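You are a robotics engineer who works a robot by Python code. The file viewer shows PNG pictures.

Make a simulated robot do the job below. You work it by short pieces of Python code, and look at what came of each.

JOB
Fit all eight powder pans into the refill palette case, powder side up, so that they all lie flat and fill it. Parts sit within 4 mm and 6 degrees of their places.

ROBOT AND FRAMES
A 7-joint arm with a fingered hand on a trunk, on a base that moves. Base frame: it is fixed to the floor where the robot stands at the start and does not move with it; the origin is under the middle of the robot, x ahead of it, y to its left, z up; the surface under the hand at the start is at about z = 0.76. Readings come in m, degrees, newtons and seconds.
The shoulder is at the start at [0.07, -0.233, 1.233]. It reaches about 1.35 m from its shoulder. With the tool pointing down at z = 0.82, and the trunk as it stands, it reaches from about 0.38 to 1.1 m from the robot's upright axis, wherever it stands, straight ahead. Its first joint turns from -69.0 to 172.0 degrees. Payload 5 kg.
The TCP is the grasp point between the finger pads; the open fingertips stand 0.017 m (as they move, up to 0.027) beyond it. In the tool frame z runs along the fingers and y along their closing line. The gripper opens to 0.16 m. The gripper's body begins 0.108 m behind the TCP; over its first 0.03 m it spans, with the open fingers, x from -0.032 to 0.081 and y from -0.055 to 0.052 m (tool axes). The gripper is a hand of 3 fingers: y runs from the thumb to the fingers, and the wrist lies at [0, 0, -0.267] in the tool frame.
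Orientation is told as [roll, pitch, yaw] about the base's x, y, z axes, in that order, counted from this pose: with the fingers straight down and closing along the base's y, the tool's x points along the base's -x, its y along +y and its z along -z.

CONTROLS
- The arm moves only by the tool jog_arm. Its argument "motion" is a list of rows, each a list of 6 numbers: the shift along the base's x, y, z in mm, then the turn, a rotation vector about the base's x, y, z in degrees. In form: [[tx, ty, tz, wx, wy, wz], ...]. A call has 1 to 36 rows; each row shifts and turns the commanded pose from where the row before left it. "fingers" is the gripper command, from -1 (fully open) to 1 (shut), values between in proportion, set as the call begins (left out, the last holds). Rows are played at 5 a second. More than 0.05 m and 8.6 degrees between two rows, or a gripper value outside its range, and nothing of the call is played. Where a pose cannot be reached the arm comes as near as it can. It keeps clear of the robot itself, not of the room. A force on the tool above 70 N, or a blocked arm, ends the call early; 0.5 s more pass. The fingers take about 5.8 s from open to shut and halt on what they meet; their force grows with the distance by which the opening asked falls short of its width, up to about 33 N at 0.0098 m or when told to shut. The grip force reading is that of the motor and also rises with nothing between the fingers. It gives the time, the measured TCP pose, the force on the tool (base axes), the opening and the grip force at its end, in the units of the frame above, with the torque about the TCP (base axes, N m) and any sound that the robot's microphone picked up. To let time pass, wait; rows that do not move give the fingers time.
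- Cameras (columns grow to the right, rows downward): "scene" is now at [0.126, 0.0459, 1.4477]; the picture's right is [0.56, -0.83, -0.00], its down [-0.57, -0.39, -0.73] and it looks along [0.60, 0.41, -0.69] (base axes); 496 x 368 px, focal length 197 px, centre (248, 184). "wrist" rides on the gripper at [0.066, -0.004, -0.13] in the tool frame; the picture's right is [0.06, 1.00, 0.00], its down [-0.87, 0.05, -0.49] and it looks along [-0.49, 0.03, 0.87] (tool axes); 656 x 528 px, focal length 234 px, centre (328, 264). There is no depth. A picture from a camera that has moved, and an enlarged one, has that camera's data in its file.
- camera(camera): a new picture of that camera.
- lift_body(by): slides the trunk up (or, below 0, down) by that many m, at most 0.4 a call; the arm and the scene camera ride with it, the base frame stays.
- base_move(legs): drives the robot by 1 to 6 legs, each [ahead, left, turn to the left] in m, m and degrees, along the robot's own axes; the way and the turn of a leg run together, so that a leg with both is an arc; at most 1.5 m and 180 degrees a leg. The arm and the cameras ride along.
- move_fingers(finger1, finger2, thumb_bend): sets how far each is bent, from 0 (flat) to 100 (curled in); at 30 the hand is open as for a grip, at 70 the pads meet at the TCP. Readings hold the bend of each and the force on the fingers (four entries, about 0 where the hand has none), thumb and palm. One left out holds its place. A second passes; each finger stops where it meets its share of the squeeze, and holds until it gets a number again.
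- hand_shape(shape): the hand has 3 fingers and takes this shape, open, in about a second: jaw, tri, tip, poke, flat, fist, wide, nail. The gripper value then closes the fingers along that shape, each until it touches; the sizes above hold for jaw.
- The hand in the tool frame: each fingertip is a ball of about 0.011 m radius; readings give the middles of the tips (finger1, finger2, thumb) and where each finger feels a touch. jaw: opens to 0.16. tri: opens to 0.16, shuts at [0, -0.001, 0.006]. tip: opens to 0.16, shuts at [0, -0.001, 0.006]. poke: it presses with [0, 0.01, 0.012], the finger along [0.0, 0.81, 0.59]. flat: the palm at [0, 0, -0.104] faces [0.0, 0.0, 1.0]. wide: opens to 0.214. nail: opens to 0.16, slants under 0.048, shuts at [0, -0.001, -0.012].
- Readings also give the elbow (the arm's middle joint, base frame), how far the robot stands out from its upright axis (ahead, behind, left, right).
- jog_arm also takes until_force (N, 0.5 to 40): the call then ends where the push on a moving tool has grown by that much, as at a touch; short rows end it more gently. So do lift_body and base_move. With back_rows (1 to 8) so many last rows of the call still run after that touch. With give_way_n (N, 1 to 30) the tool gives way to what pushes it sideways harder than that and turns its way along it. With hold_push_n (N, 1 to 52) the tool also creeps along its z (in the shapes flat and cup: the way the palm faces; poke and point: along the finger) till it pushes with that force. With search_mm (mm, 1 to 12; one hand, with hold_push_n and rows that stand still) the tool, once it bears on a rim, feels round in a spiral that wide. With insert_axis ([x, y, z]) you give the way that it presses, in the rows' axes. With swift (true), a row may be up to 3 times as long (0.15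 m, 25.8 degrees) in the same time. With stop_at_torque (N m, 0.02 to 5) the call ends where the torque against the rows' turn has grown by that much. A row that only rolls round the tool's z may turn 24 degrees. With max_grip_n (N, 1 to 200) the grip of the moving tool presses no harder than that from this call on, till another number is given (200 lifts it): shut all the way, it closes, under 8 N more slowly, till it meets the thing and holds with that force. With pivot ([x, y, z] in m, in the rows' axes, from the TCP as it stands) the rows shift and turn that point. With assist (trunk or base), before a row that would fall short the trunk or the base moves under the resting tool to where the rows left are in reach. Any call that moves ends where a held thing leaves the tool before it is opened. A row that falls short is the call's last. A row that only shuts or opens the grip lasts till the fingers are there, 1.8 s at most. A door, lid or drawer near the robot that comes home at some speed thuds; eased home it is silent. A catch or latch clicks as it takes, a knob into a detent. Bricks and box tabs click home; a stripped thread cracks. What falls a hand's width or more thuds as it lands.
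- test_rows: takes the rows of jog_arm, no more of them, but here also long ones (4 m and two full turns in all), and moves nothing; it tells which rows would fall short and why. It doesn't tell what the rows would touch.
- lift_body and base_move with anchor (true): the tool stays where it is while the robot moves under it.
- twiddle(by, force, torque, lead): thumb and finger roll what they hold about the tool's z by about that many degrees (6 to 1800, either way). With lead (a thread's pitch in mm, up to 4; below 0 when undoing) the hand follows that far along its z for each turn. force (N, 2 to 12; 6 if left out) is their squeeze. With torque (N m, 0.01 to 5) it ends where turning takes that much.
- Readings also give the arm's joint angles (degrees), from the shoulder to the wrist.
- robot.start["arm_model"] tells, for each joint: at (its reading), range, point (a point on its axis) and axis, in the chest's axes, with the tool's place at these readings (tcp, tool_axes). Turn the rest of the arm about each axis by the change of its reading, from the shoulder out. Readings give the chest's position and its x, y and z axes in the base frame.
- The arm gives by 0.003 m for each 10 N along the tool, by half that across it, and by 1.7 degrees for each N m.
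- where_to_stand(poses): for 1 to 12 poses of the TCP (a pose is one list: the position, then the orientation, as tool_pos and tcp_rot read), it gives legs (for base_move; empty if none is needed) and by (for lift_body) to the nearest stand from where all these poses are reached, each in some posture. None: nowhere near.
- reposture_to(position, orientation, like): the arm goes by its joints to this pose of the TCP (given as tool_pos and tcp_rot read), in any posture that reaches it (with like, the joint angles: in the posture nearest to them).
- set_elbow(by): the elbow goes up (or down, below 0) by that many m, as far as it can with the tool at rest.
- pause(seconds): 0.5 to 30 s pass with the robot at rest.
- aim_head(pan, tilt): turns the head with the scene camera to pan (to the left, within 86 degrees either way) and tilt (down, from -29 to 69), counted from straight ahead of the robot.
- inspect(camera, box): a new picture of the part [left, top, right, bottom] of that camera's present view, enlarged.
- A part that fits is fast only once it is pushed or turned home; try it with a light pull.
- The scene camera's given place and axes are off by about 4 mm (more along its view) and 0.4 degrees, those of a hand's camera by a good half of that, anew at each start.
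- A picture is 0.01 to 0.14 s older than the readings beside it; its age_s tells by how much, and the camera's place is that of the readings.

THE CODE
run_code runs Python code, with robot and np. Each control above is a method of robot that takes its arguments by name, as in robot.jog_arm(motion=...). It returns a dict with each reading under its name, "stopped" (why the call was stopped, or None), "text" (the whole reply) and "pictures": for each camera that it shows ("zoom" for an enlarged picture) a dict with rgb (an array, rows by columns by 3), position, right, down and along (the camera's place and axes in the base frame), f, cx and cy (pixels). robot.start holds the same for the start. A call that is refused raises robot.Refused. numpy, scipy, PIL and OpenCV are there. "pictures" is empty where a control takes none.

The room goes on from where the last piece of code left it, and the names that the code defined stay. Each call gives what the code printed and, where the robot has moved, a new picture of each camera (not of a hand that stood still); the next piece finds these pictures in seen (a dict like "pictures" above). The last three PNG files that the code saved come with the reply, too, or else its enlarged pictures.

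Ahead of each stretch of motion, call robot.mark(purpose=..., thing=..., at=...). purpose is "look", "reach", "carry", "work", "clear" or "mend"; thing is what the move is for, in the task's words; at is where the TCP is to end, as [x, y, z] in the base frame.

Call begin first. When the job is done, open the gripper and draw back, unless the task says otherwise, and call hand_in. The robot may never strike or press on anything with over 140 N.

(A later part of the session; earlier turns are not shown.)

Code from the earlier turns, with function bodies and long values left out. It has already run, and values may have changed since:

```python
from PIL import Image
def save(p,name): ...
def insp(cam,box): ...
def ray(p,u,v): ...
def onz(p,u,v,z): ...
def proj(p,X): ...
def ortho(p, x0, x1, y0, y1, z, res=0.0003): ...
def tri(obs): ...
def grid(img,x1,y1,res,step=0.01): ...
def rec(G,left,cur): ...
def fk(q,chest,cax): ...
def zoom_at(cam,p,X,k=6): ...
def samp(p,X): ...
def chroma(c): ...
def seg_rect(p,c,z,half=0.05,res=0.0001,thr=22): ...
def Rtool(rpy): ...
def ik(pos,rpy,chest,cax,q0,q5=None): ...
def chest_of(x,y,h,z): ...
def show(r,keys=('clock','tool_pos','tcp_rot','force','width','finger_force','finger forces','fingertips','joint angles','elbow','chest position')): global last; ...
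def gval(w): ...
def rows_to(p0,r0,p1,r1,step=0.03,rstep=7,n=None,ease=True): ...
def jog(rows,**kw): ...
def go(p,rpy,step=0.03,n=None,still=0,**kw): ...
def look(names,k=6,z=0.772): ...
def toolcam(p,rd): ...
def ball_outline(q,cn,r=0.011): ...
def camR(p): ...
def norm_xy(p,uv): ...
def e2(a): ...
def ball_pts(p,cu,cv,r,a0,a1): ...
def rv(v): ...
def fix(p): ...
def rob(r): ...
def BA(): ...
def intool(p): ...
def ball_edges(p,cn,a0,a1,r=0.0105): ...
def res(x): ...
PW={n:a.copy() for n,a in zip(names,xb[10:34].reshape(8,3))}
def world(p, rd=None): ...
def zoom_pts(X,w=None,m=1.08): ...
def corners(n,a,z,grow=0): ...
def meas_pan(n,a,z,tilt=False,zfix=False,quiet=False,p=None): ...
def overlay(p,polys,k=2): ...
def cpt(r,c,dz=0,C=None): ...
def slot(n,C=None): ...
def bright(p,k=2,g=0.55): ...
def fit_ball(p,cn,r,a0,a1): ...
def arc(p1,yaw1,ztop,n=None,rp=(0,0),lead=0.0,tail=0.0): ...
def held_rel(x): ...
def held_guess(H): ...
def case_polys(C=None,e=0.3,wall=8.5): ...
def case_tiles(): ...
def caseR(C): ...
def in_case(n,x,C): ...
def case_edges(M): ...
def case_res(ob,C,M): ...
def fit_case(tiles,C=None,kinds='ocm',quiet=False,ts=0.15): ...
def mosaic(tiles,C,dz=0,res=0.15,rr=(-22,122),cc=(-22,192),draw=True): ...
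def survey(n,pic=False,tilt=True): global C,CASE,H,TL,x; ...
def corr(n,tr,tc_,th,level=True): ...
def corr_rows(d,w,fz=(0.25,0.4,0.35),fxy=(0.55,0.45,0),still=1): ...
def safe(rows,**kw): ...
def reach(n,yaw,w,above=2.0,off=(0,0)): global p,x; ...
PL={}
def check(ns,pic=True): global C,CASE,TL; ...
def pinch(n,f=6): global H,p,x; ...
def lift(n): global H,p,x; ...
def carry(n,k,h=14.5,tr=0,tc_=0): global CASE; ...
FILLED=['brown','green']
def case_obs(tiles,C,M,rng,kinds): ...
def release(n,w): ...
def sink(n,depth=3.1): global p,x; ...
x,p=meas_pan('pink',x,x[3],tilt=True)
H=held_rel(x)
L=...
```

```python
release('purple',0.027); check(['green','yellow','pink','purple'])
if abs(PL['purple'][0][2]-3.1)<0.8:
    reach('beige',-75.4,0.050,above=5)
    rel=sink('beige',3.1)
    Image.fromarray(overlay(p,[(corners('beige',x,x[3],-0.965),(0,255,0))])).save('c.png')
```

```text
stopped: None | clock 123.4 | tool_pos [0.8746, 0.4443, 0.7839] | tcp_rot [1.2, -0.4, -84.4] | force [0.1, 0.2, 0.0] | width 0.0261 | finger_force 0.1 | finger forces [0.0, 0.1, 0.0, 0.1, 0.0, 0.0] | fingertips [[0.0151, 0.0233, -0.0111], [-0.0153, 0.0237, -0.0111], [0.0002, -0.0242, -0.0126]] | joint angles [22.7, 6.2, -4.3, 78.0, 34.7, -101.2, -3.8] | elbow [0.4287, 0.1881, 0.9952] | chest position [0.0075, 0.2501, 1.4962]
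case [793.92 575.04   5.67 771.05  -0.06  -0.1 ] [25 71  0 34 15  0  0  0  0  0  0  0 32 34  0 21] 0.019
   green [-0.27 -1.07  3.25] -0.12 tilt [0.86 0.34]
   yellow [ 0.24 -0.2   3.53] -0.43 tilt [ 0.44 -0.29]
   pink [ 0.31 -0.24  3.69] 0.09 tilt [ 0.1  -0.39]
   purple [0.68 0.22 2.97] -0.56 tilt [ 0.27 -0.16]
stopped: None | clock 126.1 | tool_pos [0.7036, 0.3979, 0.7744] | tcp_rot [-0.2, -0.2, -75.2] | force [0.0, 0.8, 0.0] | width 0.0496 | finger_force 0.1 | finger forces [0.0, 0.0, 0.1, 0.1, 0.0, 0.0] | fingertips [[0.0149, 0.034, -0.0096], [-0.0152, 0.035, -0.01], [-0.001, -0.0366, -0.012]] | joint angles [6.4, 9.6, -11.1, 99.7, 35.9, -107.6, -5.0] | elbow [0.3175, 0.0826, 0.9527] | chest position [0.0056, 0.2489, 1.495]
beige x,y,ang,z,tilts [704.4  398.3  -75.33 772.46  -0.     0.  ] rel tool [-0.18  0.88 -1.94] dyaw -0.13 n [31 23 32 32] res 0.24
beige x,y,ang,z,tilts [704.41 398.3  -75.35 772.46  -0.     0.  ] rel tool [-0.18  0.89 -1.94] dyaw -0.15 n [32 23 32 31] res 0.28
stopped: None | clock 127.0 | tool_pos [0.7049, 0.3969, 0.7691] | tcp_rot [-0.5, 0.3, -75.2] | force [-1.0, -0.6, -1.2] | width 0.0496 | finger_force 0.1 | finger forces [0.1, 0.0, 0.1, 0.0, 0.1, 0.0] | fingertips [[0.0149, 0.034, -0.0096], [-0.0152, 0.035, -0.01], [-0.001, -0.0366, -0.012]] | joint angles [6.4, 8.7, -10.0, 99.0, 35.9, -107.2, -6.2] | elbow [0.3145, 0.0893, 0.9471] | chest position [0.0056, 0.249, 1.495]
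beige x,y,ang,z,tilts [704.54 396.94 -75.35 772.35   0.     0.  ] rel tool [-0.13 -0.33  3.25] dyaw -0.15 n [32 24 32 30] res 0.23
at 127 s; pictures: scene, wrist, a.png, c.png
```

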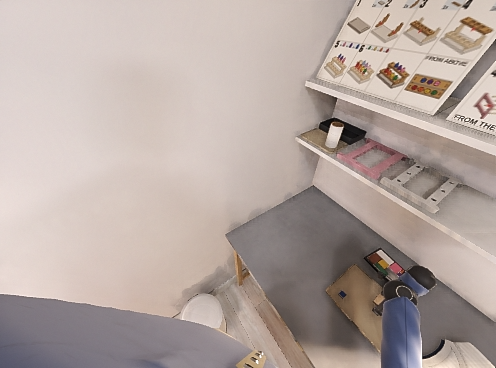

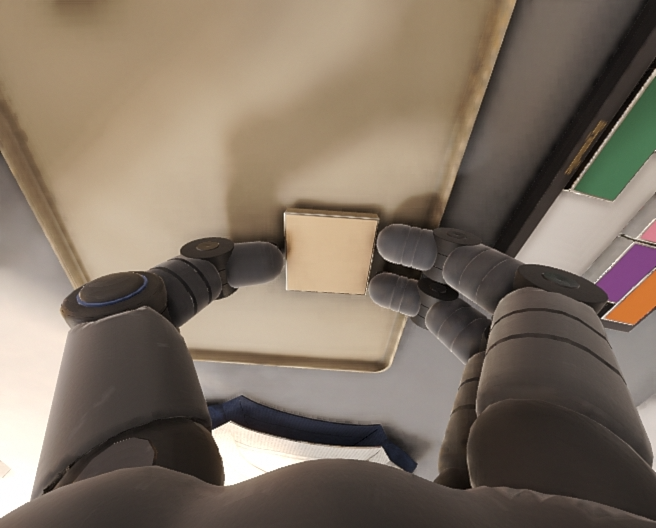

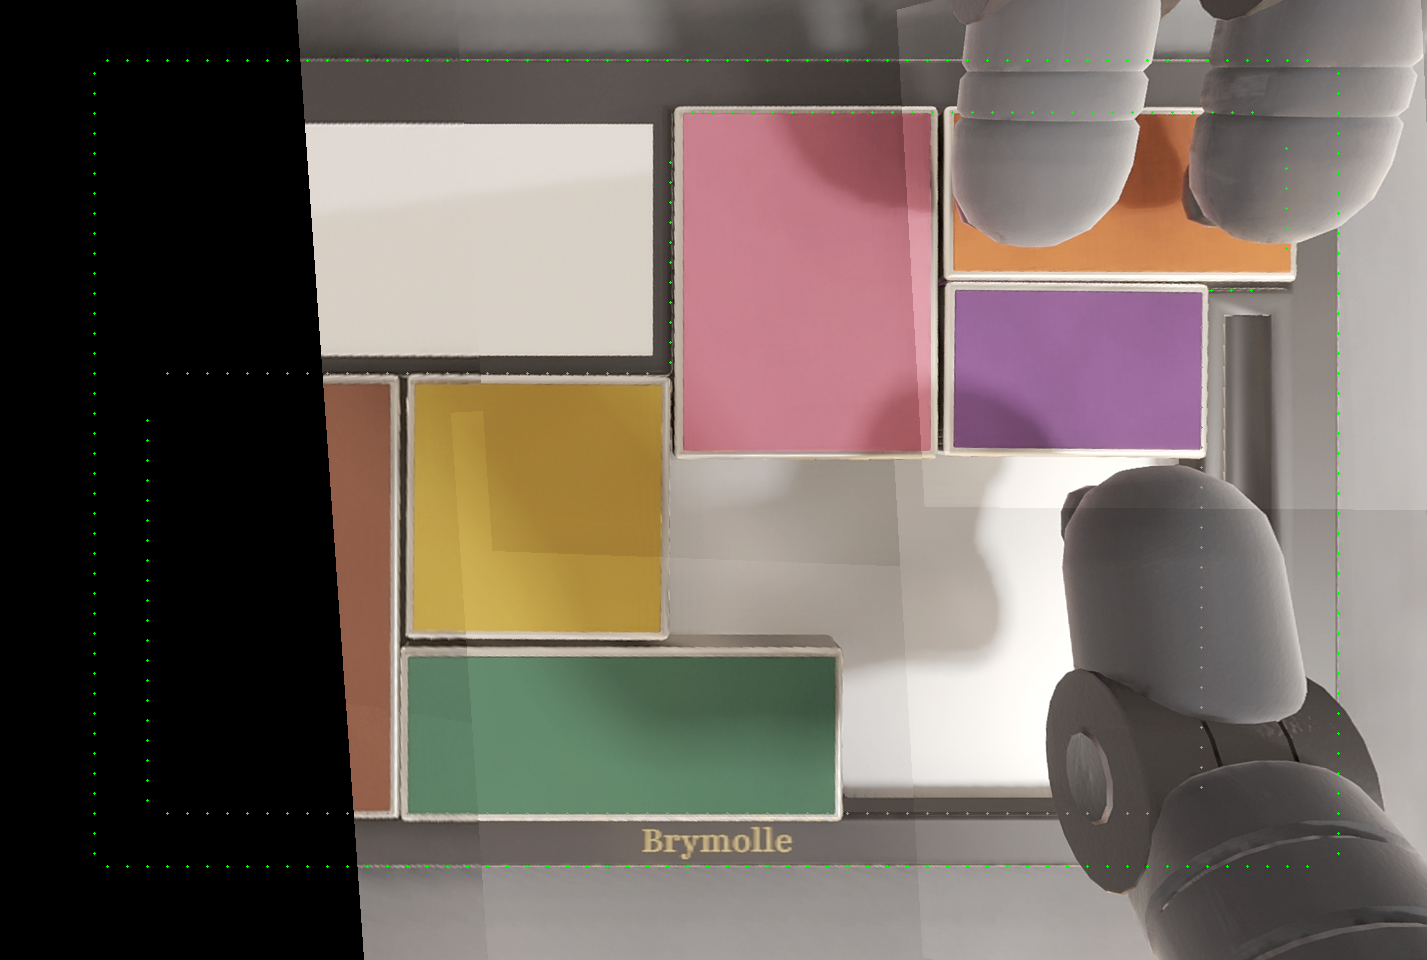

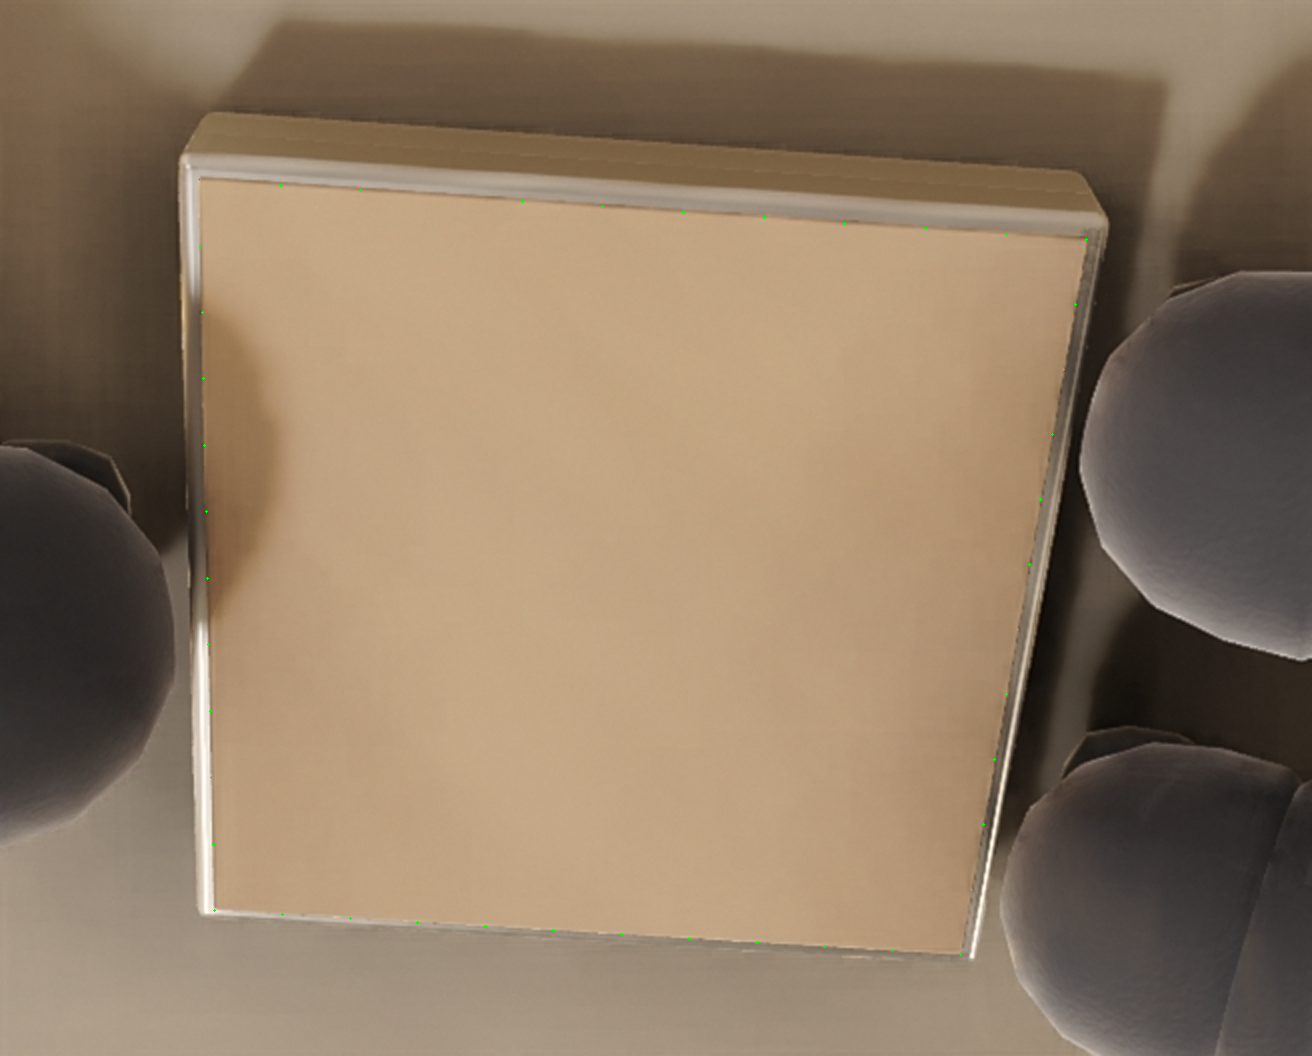

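```python
pinch('beige')
if lift('beige') and H[0][2]>1.9:
  FILLED.append('beige');L,a=carry('beige',-90,h=16,tr=-0.3,tc_=-0.4)
  if last['stopped'] is None and 1.3<H[0][2]<3.6 and np.abs(L[:2]).max()<4 and np.abs(x[4:]).max()<5:
    d,w=corr('beige',0.45,-0.4,12.6)
    r=jog(corr_rows(d,w,fz=(.2,.35,.45),fxy=(.55,.45,0),still=0),until_force=3)
    L,a=survey('beige',True)
    if r['stopped'] is None and -0.5<L[0]<1.2 and -1.7<L[1]<0.7 and np.abs(x[4:]).max()<2 and abs(a)<0.7:
        d,w=corr('beige',0.3,0.1,5.7,level=False)
        r=jog(corr_rows(d,w,fz=(.2,.25,.25,.2,.1),fxy=(.3,.3,.2,.2,0),still=0),until_force=3)
        L,a=survey('beige',True)
```

```text
stopped: None | clock 128.6 | tool_pos [0.7051, 0.3972, 0.7693] | tcp_rot [-0.5, 0.3, -75.2] | force [0.5, -0.6, 0.8] | width 0.0449 | finger_force 5.7 | finger forces [2.6, 2.0, 0.1, 0.0, 3.8, 0.1] | fingertips [[0.0156, 0.0304, -0.0118], [-0.0148, 0.0298, -0.0124], [-0.0002, -0.0352, -0.0126]] | joint angles [6.4, 8.7, -10.0, 99.0, 35.9, -107.1, -6.2] | elbow [0.3145, 0.0893, 0.9471] | chest position [0.0055, 0.249, 1.495]
beige x,y,ang,z,tilts [703.89 396.69 -75.17 772.62  -0.79  -0.04] rel tool [ 0.18 -1.3   3.32] dyaw 0.03 n [30 10 32 21] res 0.25
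[[0.0145, 0.0239, -0.0028], [-0.015, 0.0248, -0.0026], [-0.0009, -0.0275, -0.0021]] [0.24, -0.13, 0.83]
stopped: None | clock 129.7 | tool_pos [0.7044, 0.397, 0.7781] | tcp_rot [-0.5, 0.3, -75.2] | force [0.1, -0.9, -1.0] | width 0.0449 | finger_force 5.6 | finger forces [1.7, 1.9, 0.1, 0.0, 3.6, 0.0] | fingertips [[0.0156, 0.0304, -0.0118], [-0.0148, 0.0298, -0.0124], [-0.0002, -0.0352, -0.0126]] | joint angles [6.6, 9.2, -10.4, 99.9, 35.7, -108.2, -5.6] | elbow [0.3185, 0.0857, 0.95] | chest position [0.0056, 0.2489, 1.4949]
beige x,y,ang,z,tilts [703.13 396.58 -75.09 781.47  -0.73   0.11] rel tool [ 0.08 -1.33  3.37] dyaw 0.11 n [29 10 32 20] res 0.24
[[0.0154, 0.0246, -0.0016], [-0.0156, 0.0238, -0.0028], [-0.0003, -0.0275, -0.0023]]
stopped: None | clock 131.9 | tool_pos [0.8349, 0.4461, 0.7857] | tcp_rot [0.2, 0.0, -84.2] | force [0.7, -0.6, -0.2] | width 0.0449 | finger_force 5.9 | finger forces [1.9, 1.9, 0.1, 0.0, 3.5, 0.1] | fingertips [[0.0156, 0.0304, -0.0118], [-0.0148, 0.0298, -0.0124], [-0.0002, -0.0352, -0.0126]] | joint angles [19.9, 6.5, -6.6, 82.5, 35.4, -103.9, -2.1] | elbow [0.408, 0.1753, 0.9851] | chest position [0.0066, 0.2497, 1.4945]
beige x,y,ang,z,tilts [833.53 445.72 -84.02 788.65   0.35  -0.55] rel tool [ 0.24 -1.4   2.95] dyaw 0.18 n [29 10 32 21] res 0.26
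case [793.11 574.06   5.64 772.35   0.1   -0.11] [58 29  0 46  0  0  0  0  0  0  0  0 39 41  0 21] 0.011
offset r,c,height [ 1.35  0.23 16.47] angle 0.34
move [-0.95  0.54 -3.87] [ 0.62  0.3  -0.34]
stopped: None | clock 132.9 | tool_pos [0.833, 0.4469, 0.78] | tcp_rot [-0.1, 0.5, -84.7] | force [0.2, 0.3, -0.4] | width 0.0449 | finger_force 6.0 | finger forces [1.9, 1.8, 0.0, 0.0, 3.5, 0.1] | fingertips [[0.0156, 0.0304, -0.0118], [-0.0148, 0.0298, -0.0124], [-0.0002, -0.0352, -0.0126]] | joint angles [19.8, 5.9, -5.5, 82.2, 35.4, -103.4, -2.5] | elbow [0.4057, 0.1792, 0.9814] | chest position [0.0068, 0.25, 1.4944]
beige x,y,ang,z,tilts [831.63 446.49 -84.53 782.95   0.12  -0.07] rel tool [ 0.28 -1.41  2.95] dyaw 0.17 n [30 10 32 21] res 0.34
case [792.02 573.87   5.64 770.8   -0.07  -0.12] [62 34  0 53  0  0  0  0  0  0  0  0 39 40  0 21] 0.02
offset r,c,height [ 0.64 -0.77 11.93] angle -0.17
move [-0.24 -0.9  -6.22] [ 0.   -0.    0.17]
stopped: None | clock 134.1 | tool_pos [0.8334, 0.4464, 0.7744] | tcp_rot [-0.1, 0.5, -84.7] | force [0.0, 0.8, 0.5] | width 0.0449 | finger_force 6.1 | finger forces [2.1, 2.3, 0.0, 0.0, 3.6, 0.0] | fingertips [[0.0156, 0.0304, -0.0118], [-0.0148, 0.0298, -0.0124], [-0.0002, -0.0352, -0.0126]] | joint angles [19.7, 5.6, -5.2, 81.7, 35.4, -102.8, -2.7] | elbow [0.4032, 0.1802, 0.9803] | chest position [0.0066, 0.2499, 1.4945]
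beige x,y,ang,z,tilts [831.97 446.02 -84.48 777.4    0.21  -0.15] rel tool [ 0.25 -1.46  3.  ] dyaw 0.22 n [30 10 32 21] res 0.25
case [792.39 574.33   5.67 770.89  -0.04  -0.06] [64 31  0 57  0  0  0  0  0  0  0  0 37 38  0 21] 0.022
offset r,c,height [0.43 0.16 6.4 ] angle -0.15
at 134 s; pictures: scene, wrist, b.png, a.png
```

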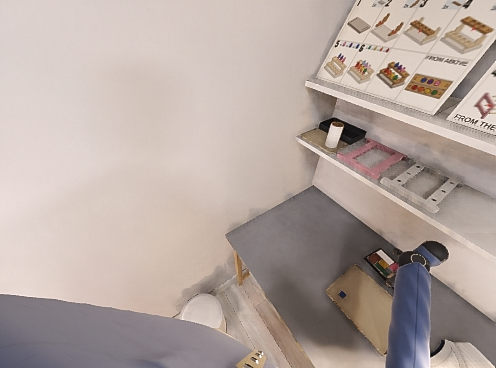

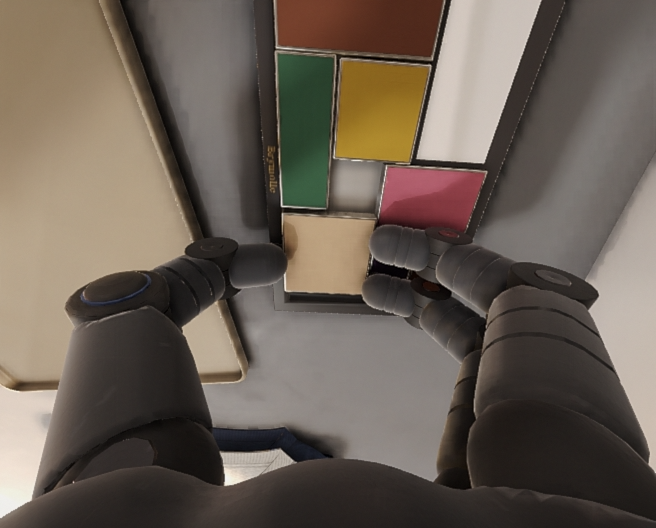

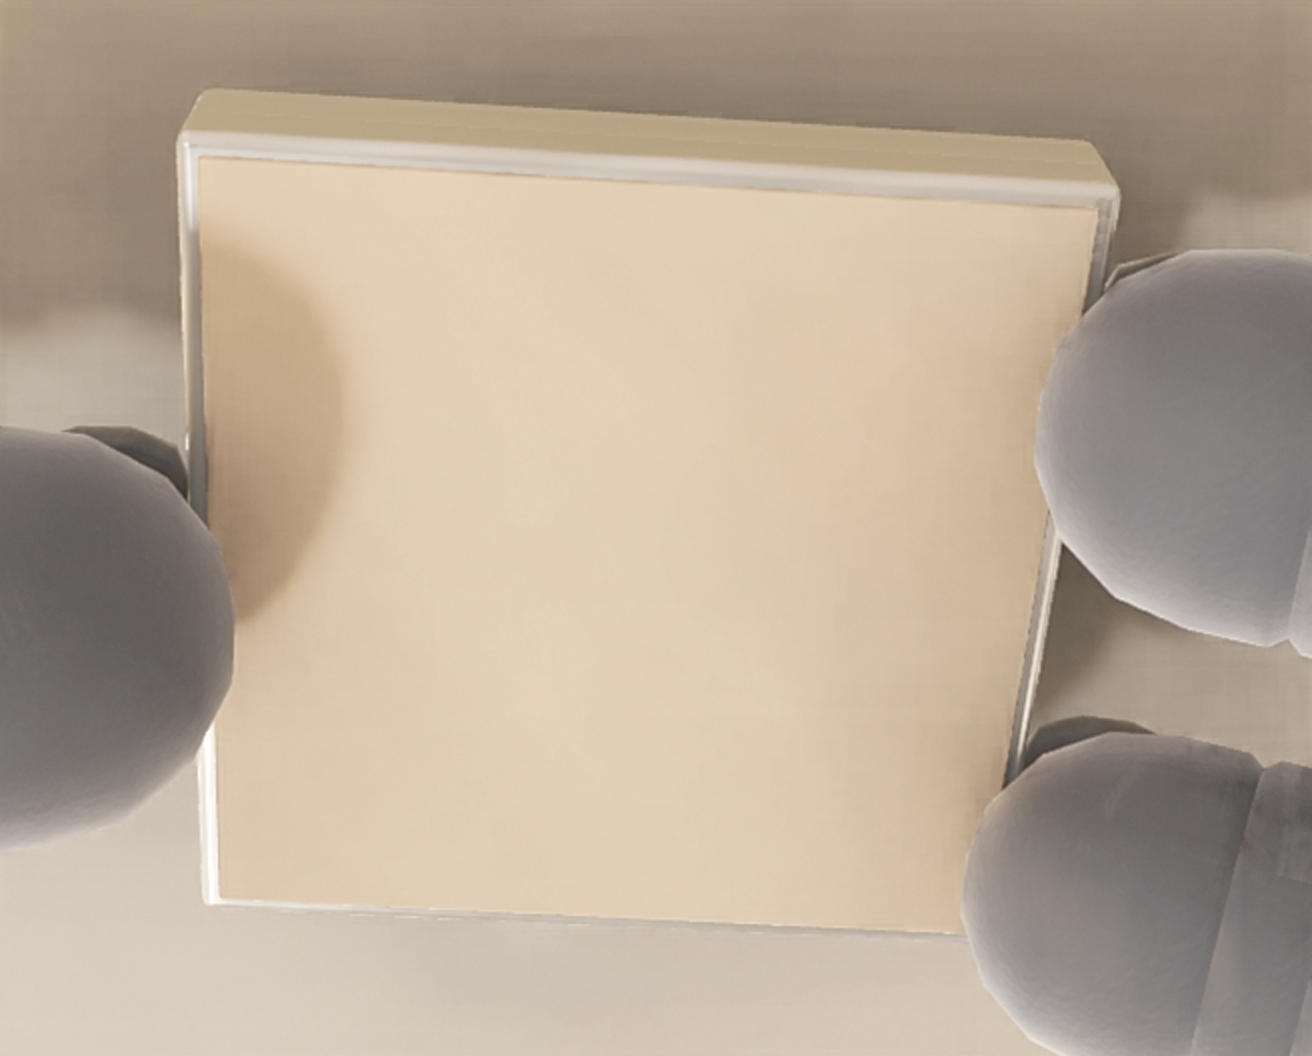

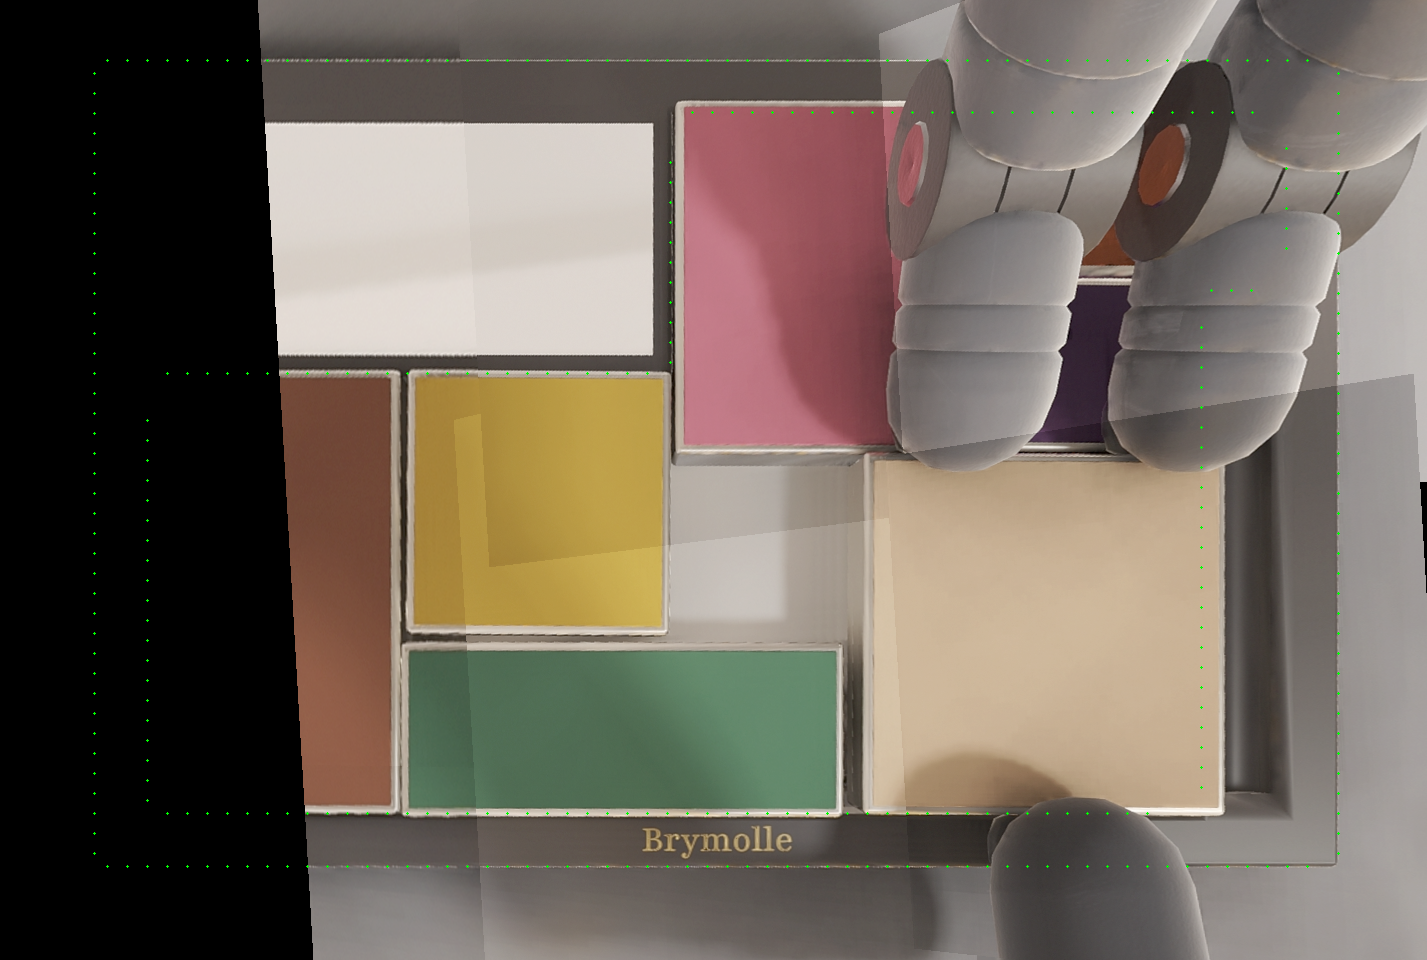

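```python
release('beige',0.0495); check(['green','yellow','pink','beige'])
PW['blue']=np.array([568.2,483.5,-73.7])
if abs(PL['beige'][0][2]-3.2)<0.8:
    reach('blue',-73.7,0.024,above=6)
    rel=sink('blue',3.1)
    if 2.4<rel[2]<4.2 and abs(rel[0])<0.8:
        pinch('blue')
        if abs((H[1]+45)%90-45)<3: print(lift('blue'))
```

```text
stopped: None | clock 135.9 | tool_pos [0.8332, 0.4468, 0.7831] | tcp_rot [0.0, 0.5, -84.7] | force [0.1, -1.0, 0.4] | width 0.0492 | finger_force 0.0 | finger forces [0.1, 0.0, 0.0, 0.1, 0.0, 0.0] | fingertips [[0.0155, 0.0345, -0.0108], [-0.0156, 0.0353, -0.0109], [0.0005, -0.0357, -0.0119]] | joint angles [19.8, 6.0, -5.6, 82.5, 35.3, -103.7, -2.4] | elbow [0.4069, 0.1781, 0.984] | chest position [0.0066, 0.2498, 1.4945]
case [792.03 575.02   5.62 771.89  -0.02  -0.02] [60 34  0 51  0  0  0  0  0  0  0  0 38 40  0 21] 0.018
   green [-0.26 -1.08  3.24] -0.05 tilt [ 0.72 -0.1 ]
   yellow [ 0.16 -0.18  3.67] -0.37 tilt [0.23 0.35]
   pink [ 0.18 -0.29  3.75] 0.09 tilt [ 0.25 -0.06]
   beige [ 0.44 -0.02  3.69] -0.35 tilt [-0.17 -0.75]
stopped: None | clock 139.2 | tool_pos [0.5686, 0.4827, 0.7746] | tcp_rot [0.1, 0.2, -73.7] | force [-0.8, 0.3, -0.1] | width 0.0241 | finger_force 0.1 | finger forces [0.0, 0.1, 0.0, 0.0, 0.0, 0.0] | fingertips [[0.0162, 0.0221, -0.0112], [-0.0146, 0.0225, -0.0117], [0.0001, -0.0243, -0.0131]] | joint angles [4.2, 10.5, -27.9, 105.8, 38.5, -108.1, 8.6] | elbow [0.2987, 0.0692, 0.9459] | chest position [0.0048, 0.2485, 1.4961]
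blue x,y,ang,z,tilts [568.88 483.29 -73.6  770.23   0.     0.  ] rel tool [-0.49  0.43 -4.37] dyaw 0.1 n [32 32 32 32] res 0.25
blue x,y,ang,z,tilts [568.88 483.29 -73.64 770.22   0.    -0.  ] rel tool [-0.48  0.43 -4.38] dyaw 0.06 n [32 32 32 31] res 0.23
stopped: None | clock 140.1 | tool_pos [0.5695, 0.4831, 0.7671] | tcp_rot [0.1, 0.2, -73.7] | force [-0.3, -0.7, -1.0] | width 0.0241 | finger_force 0.1 | finger forces [0.0, 0.1, 0.0, 0.1, 0.0, 0.1] | fingertips [[0.0162, 0.0221, -0.0112], [-0.0146, 0.0225, -0.0117], [0.0001, -0.0243, -0.0131]] | joint angles [4.0, 10.0, -27.5, 104.9, 38.5, -107.2, 8.0] | elbow [0.2942, 0.0722, 0.9464] | chest position [0.0047, 0.2485, 1.4961]
blue x,y,ang,z,tilts [569.39 482.45 -73.81 770.55   0.    -0.  ] rel tool [ 0.59 -0.29  3.45] dyaw -0.11 n [32 32 32 29] res 0.22
stopped: None | clock 141.5 | tool_pos [0.5694, 0.4829, 0.7673] | tcp_rot [0.1, 0.2, -73.7] | force [-0.2, 0.1, 1.6] | width 0.0188 | finger_force 6.0 | finger forces [2.4, 2.4, 0.0, 0.0, 4.5, 0.0] | fingertips [[0.0149, 0.0182, -0.0116], [-0.0151, 0.0193, -0.0119], [0.0, -0.0216, -0.0137]] | joint angles [4.0, 10.0, -27.5, 104.9, 38.5, -107.2, 8.0] | elbow [0.2942, 0.0722, 0.9464] | chest position [0.0047, 0.2485, 1.4961]
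blue x,y,ang,z,tilts [569.   482.42 -72.11 771.11  -0.22   0.  ] rel tool [ 0.35 -0.51  3.81] dyaw 1.59 n [29 18 27  9] res 0.26
[[0.0111, 0.0116, -0.0039], [-0.0112, 0.0121, -0.0026], [0.0053, -0.0141, -0.0029]] [0.06, -0.08, 0.95]
stopped: None | clock 142.5 | tool_pos [0.57, 0.4839, 0.777] | tcp_rot [0.1, 0.2, -73.7] | force [0.1, 0.4, 0.2] | width 0.0184 | finger_force 6.0 | finger forces [2.3, 2.2, 0.0, 0.0, 4.4, 0.1] | fingertips [[0.0149, 0.0182, -0.0116], [-0.0151, 0.0193, -0.0119], [0.0, -0.0216, -0.0137]] | joint angles [4.4, 10.5, -28.0, 105.8, 38.3, -108.3, 8.8] | elbow [0.2981, 0.0678, 0.9447] | chest position [0.0048, 0.2485, 1.4961]
blue x,y,ang,z,tilts [569.82 483.05 -71.98 780.04  -0.62  -0.35] rel tool [ 0.77 -0.41  3.04] dyaw 1.72 n [29 17 27  9] res 0.2
[[0.0118, 0.0121, -0.0029], [-0.0118, 0.0115, -0.0024], [0.0051, -0.0127, -0.003]]
True
at 143 s; pictures: scene, wrist, a.png, b.png
```

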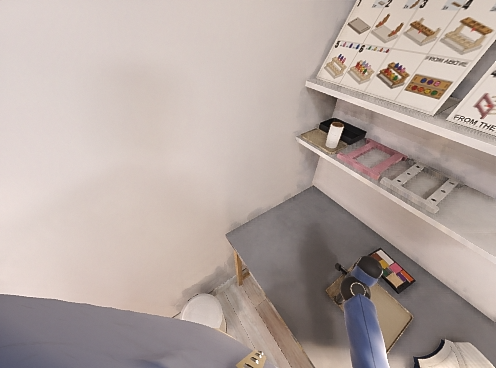

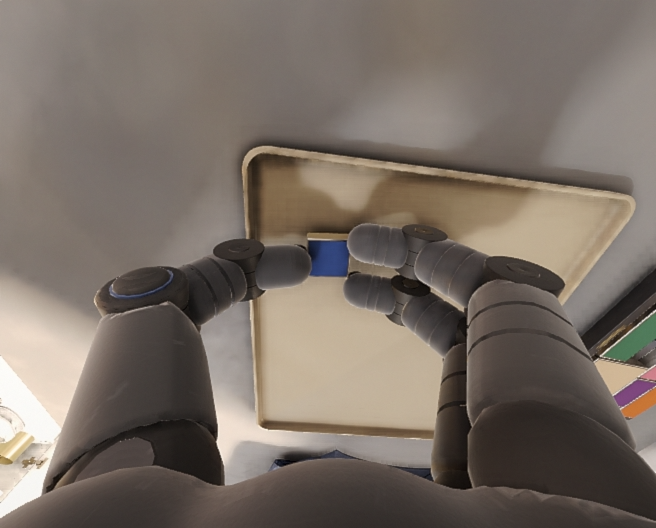

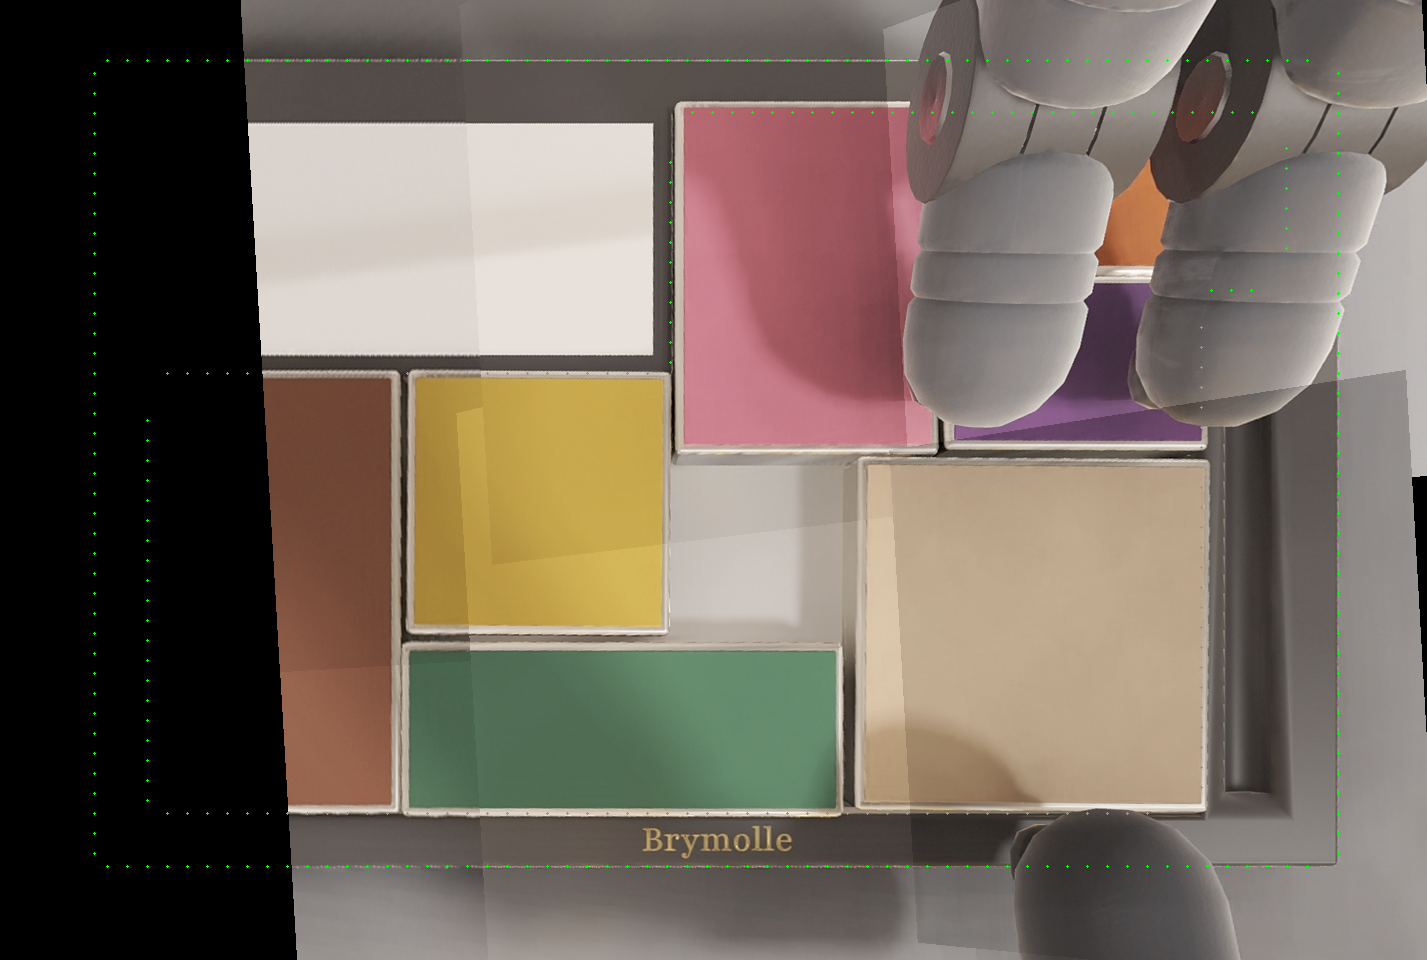

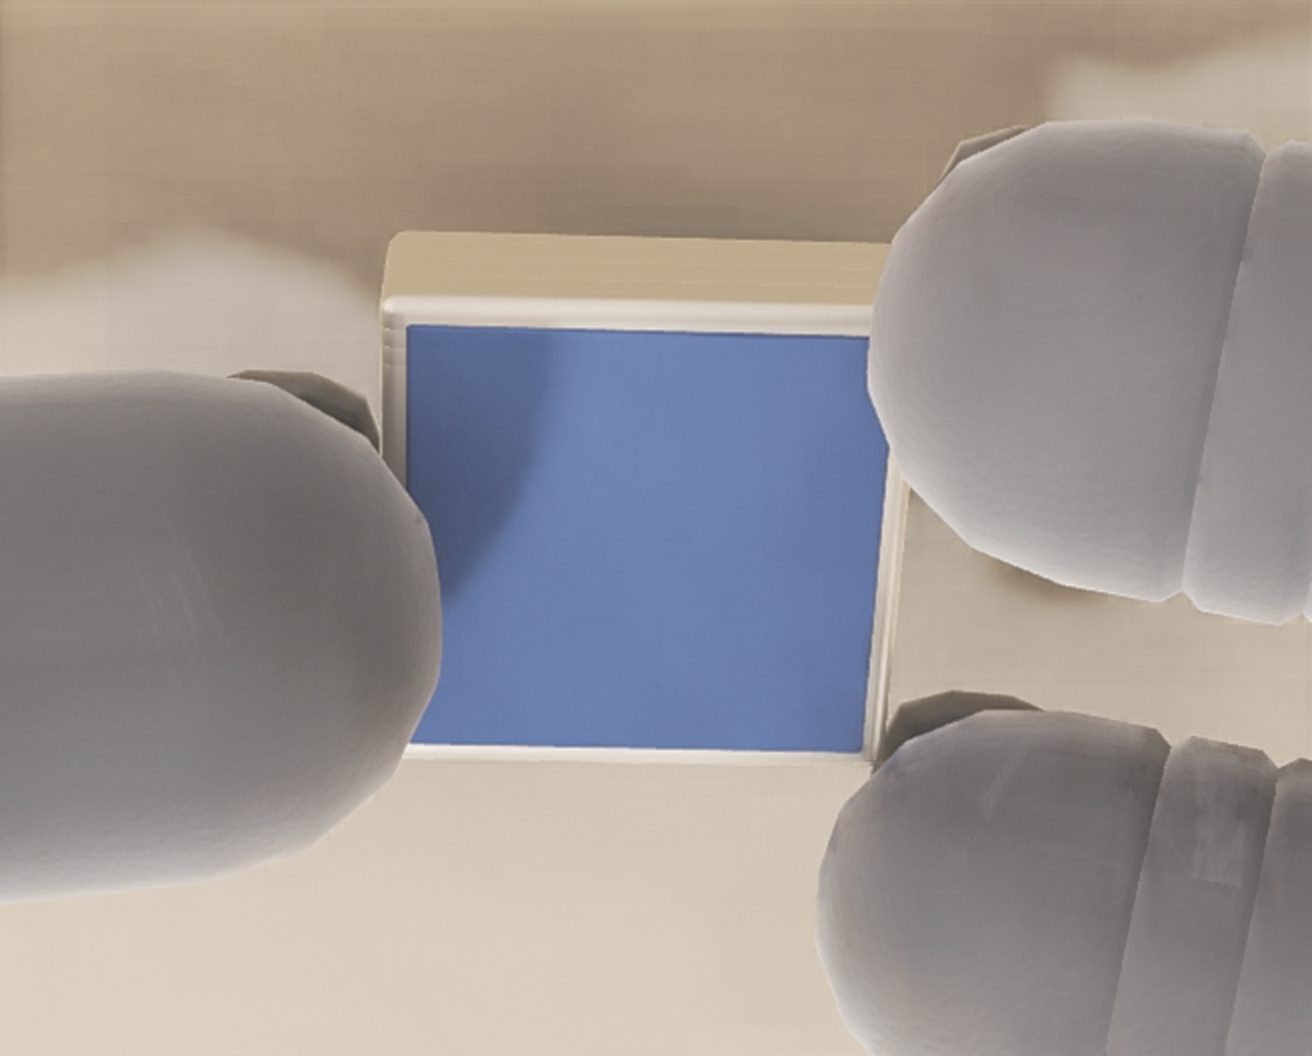

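```python
FILLED.append('blue');L,a=carry('blue',-90,h=16.5,tr=-0.9,tc_=-0.3)
if last['stopped'] is None and 1.3<H[0][2]<4 and np.abs(L[:2]).max()<4 and np.abs(x[4:]).max()<5:
    d,w=corr('blue',0.0,-0.05,12.8)
    r=jog(corr_rows(d,w,fz=(.2,.35,.45),fxy=(.55,.45,0),still=0),until_force=3)
    L,a=survey('blue',True)
    if r['stopped'] is None and abs(L[0])<1.0 and abs(L[1])<0.9 and np.abs(x[4:]).max()<2 and abs(a)<1:
        d,w=corr('blue',0.0,-0.05,5.8,level=False)
        r=jog(corr_rows(d,w,fz=(.2,.25,.25,.2,.1),fxy=(.4,.4,.2,0,0),still=0),until_force=3)
        L,a=survey('blue',True)
```

```text
stopped: None | clock 145.6 | tool_pos [0.8415, 0.4863, 0.7851] | tcp_rot [0.1, -0.3, -85.6] | force [-0.4, -0.3, 0.1] | width 0.018 | finger_force 5.9 | finger forces [1.9, 2.0, 0.0, 0.0, 3.8, 0.1] | fingertips [[0.0148, 0.0194, -0.0112], [-0.0151, 0.0193, -0.0119], [0.0, -0.021, -0.0146]] | joint angles [22.9, 4.9, -8.2, 78.3, 35.3, -102.5, 0.9] | elbow [0.4206, 0.2043, 0.9937] | chest position [0.0077, 0.2513, 1.4956]
blue x,y,ang,z,tilts [841.33 485.79 -85.39 787.86  -2.65  -2.8 ] rel tool [ 0.5  -0.21  2.76] dyaw 0.21 n [28 19 28 10] res 0.18
case [792.98 573.12   5.64 771.72  -0.14  -0.12] [60 53 77 79  0  0  0  0  0  0  0  0 45 48 21  0] 0.019
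offset r,c,height [ 0.13 -0.3  15.85] angle -1.03
move [-0.1  -0.27 -3.05] [ 2.88 -2.54  1.03]
stopped: None | clock 146.7 | tool_pos [0.8416, 0.4869, 0.7819] | tcp_rot [2.8, 2.2, -84.5] | force [0.1, 0.1, -1.0] | width 0.018 | finger_force 6.0 | finger forces [1.8, 2.1, 0.0, 0.0, 3.7, 0.0] | fingertips [[0.0148, 0.0194, -0.0112], [-0.0151, 0.0193, -0.0119], [0.0, -0.021, -0.0146]] | joint angles [21.1, 3.3, -5.3, 80.6, 34.8, -99.2, -1.6] | elbow [0.4028, 0.2044, 0.9878] | chest position [0.0078, 0.2513, 1.4956]
blue x,y,ang,z,tilts [841.31 486.33 -84.53 784.75  -0.13  -0.32] rel tool [ 0.54 -0.34  2.85] dyaw -0.03 n [28 19 28 10] res 0.2
case [792.57 573.84   5.64 770.89  -0.11  -0.13] [64 63 79 79  0  0  0  0  0  0  0  0 45 47 21  2] 0.024
offset r,c,height [ 0.5  -0.1  13.59] angle -0.18
move [-0.47 -0.11 -7.79] [ 0.   -0.    0.18]
stopped: stopped in row 5: the force on the tool changed by as much as was asked; the commanded pose now lies on the row's line, as far along as the tool got | clock 148.4 | tool_pos [0.841, 0.4874, 0.7758] | tcp_rot [2.8, 2.2, -84.5] | force [-0.2, 1.0, 1.8] | width 0.0171 | finger_force 5.9 | finger forces [2.1, 2.6, 0.0, 0.0, 7.0, 0.0] | fingertips [[0.0148, 0.0194, -0.0112], [-0.0151, 0.0193, -0.0119], [-0.001, -0.0214, -0.0133]] | joint angles [21.0, 2.9, -4.9, 80.0, 34.7, -98.4, -1.8] | elbow [0.3994, 0.2053, 0.9857] | chest position [0.0075, 0.2512, 1.4956]
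blue x,y,ang,z,tilts [840.01 486.97 -84.71 778.24   3.56  -0.42] rel tool [ 0.34 -1.03  2.44] dyaw -0.21 n [28 22 29 11] res 0.16
case [792.54 573.51   5.62 771.19  -0.03  -0.06] [66 59 79 79  0  0  0  0  0  0  0  0 46 47 21  1] 0.026
offset r,c,height [-0.66 -1.22  6.96] angle -0.34
at 148 s; pictures: scene, wrist, a.png
```

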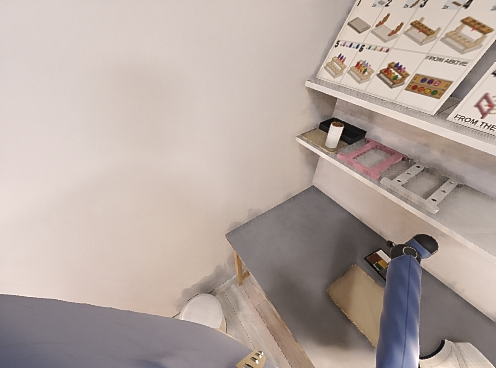

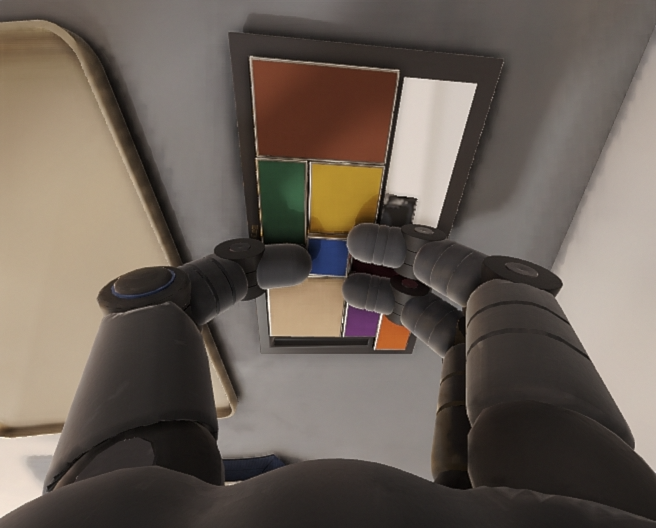

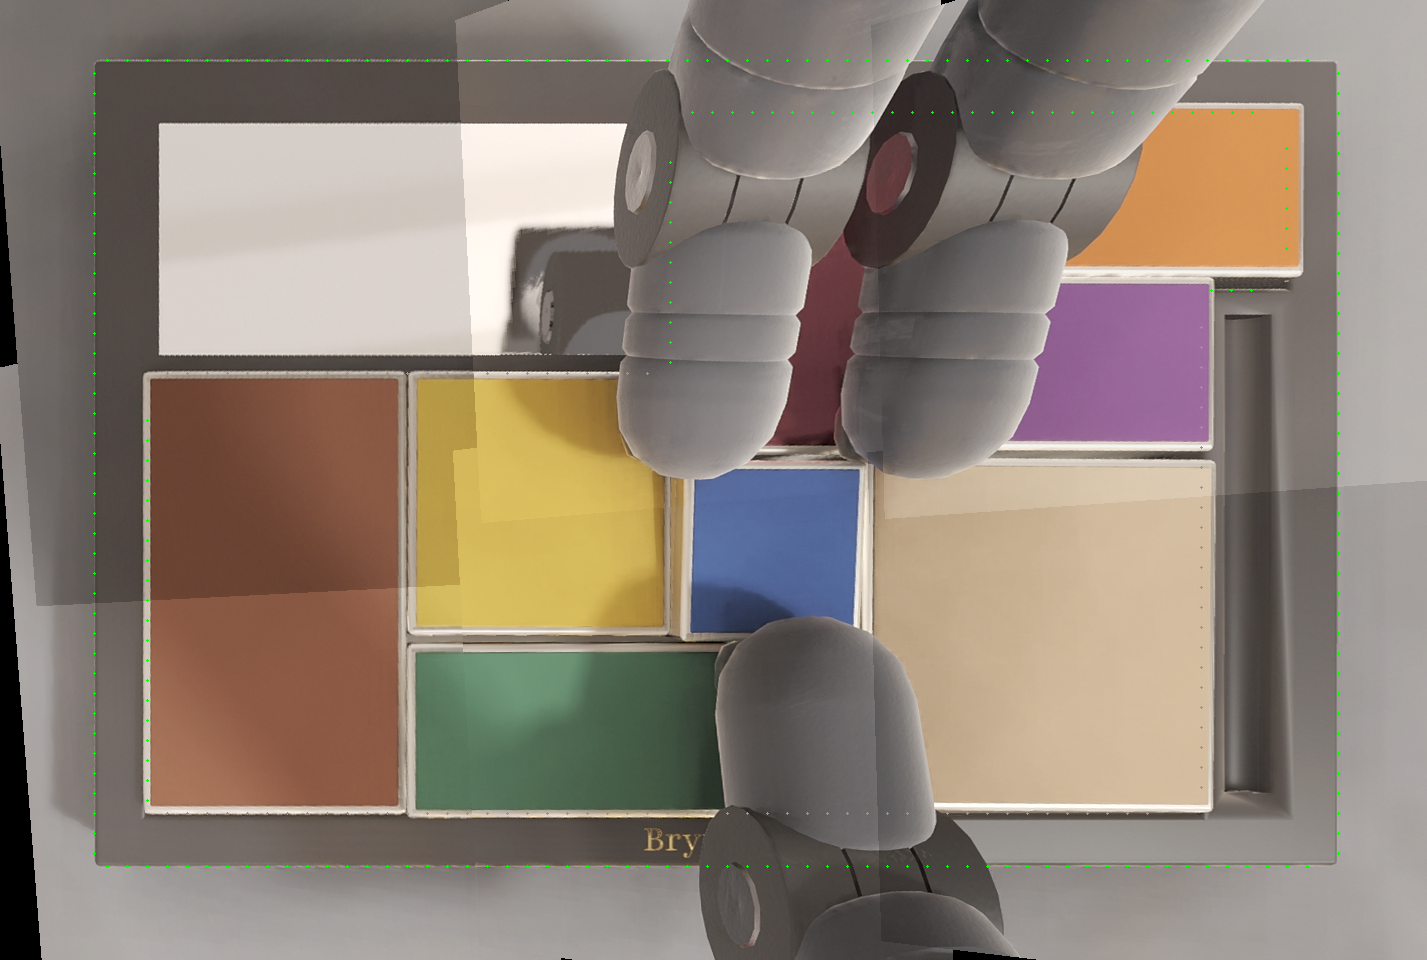

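```python
p_=last['tool_pos'];robot.mark(purpose='clear',thing='blue powder pan',at=[p_[0],p_[1],p_[2]+0.01])
r=jog([[0,0,.4,0,0,0],[0,0,.3,0,0,0],[0,0,.6,0,0,0],[0,0,3,0,0,0],[0,0,6,0,0,0]],fingers=gval(0.030))
check(['brown','green','yellow','beige','blue'])
```

```text
stopped: None | clock 150.7 | tool_pos [0.8412, 0.4869, 0.7852] | tcp_rot [2.8, 2.2, -84.5] | force [-0.5, 0.7, 0.3] | width 0.0301 | finger_force 0.1 | finger forces [0.0, 0.0, 0.1, 0.0, 0.1, 0.0] | fingertips [[0.0147, 0.0258, -0.0111], [-0.0149, 0.0251, -0.0116], [-0.0002, -0.0267, -0.0131]] | joint angles [21.0, 3.5, -5.5, 81.0, 34.8, -99.5, -1.4] | elbow [0.4033, 0.2067, 0.9845] | chest position [0.0075, 0.251, 1.4956]
case [792.75 574.65   5.69 771.58  -0.07  -0.01] [52 69 79 79  0  0  0  0  0  0  0  0 48 48 21  7] 0.024
   brown [ 0.24 -0.34  3.38] -0.02 tilt [ 0.18 -0.17]
   green [-0.4  -0.9   2.78] 0.06 tilt [0.36 0.13]
   yellow [ 0.14 -0.84  3.4 ] -0.18 tilt [ 0.11 -0.24]
   beige [0.57 0.09 3.49] -0.42 tilt [ 0.02 -0.16]
   blue [-0.23 -0.16  2.51] -0.36 tilt [0.14 0.21]
at 151 s; pictures: scene, wrist, a.png
```

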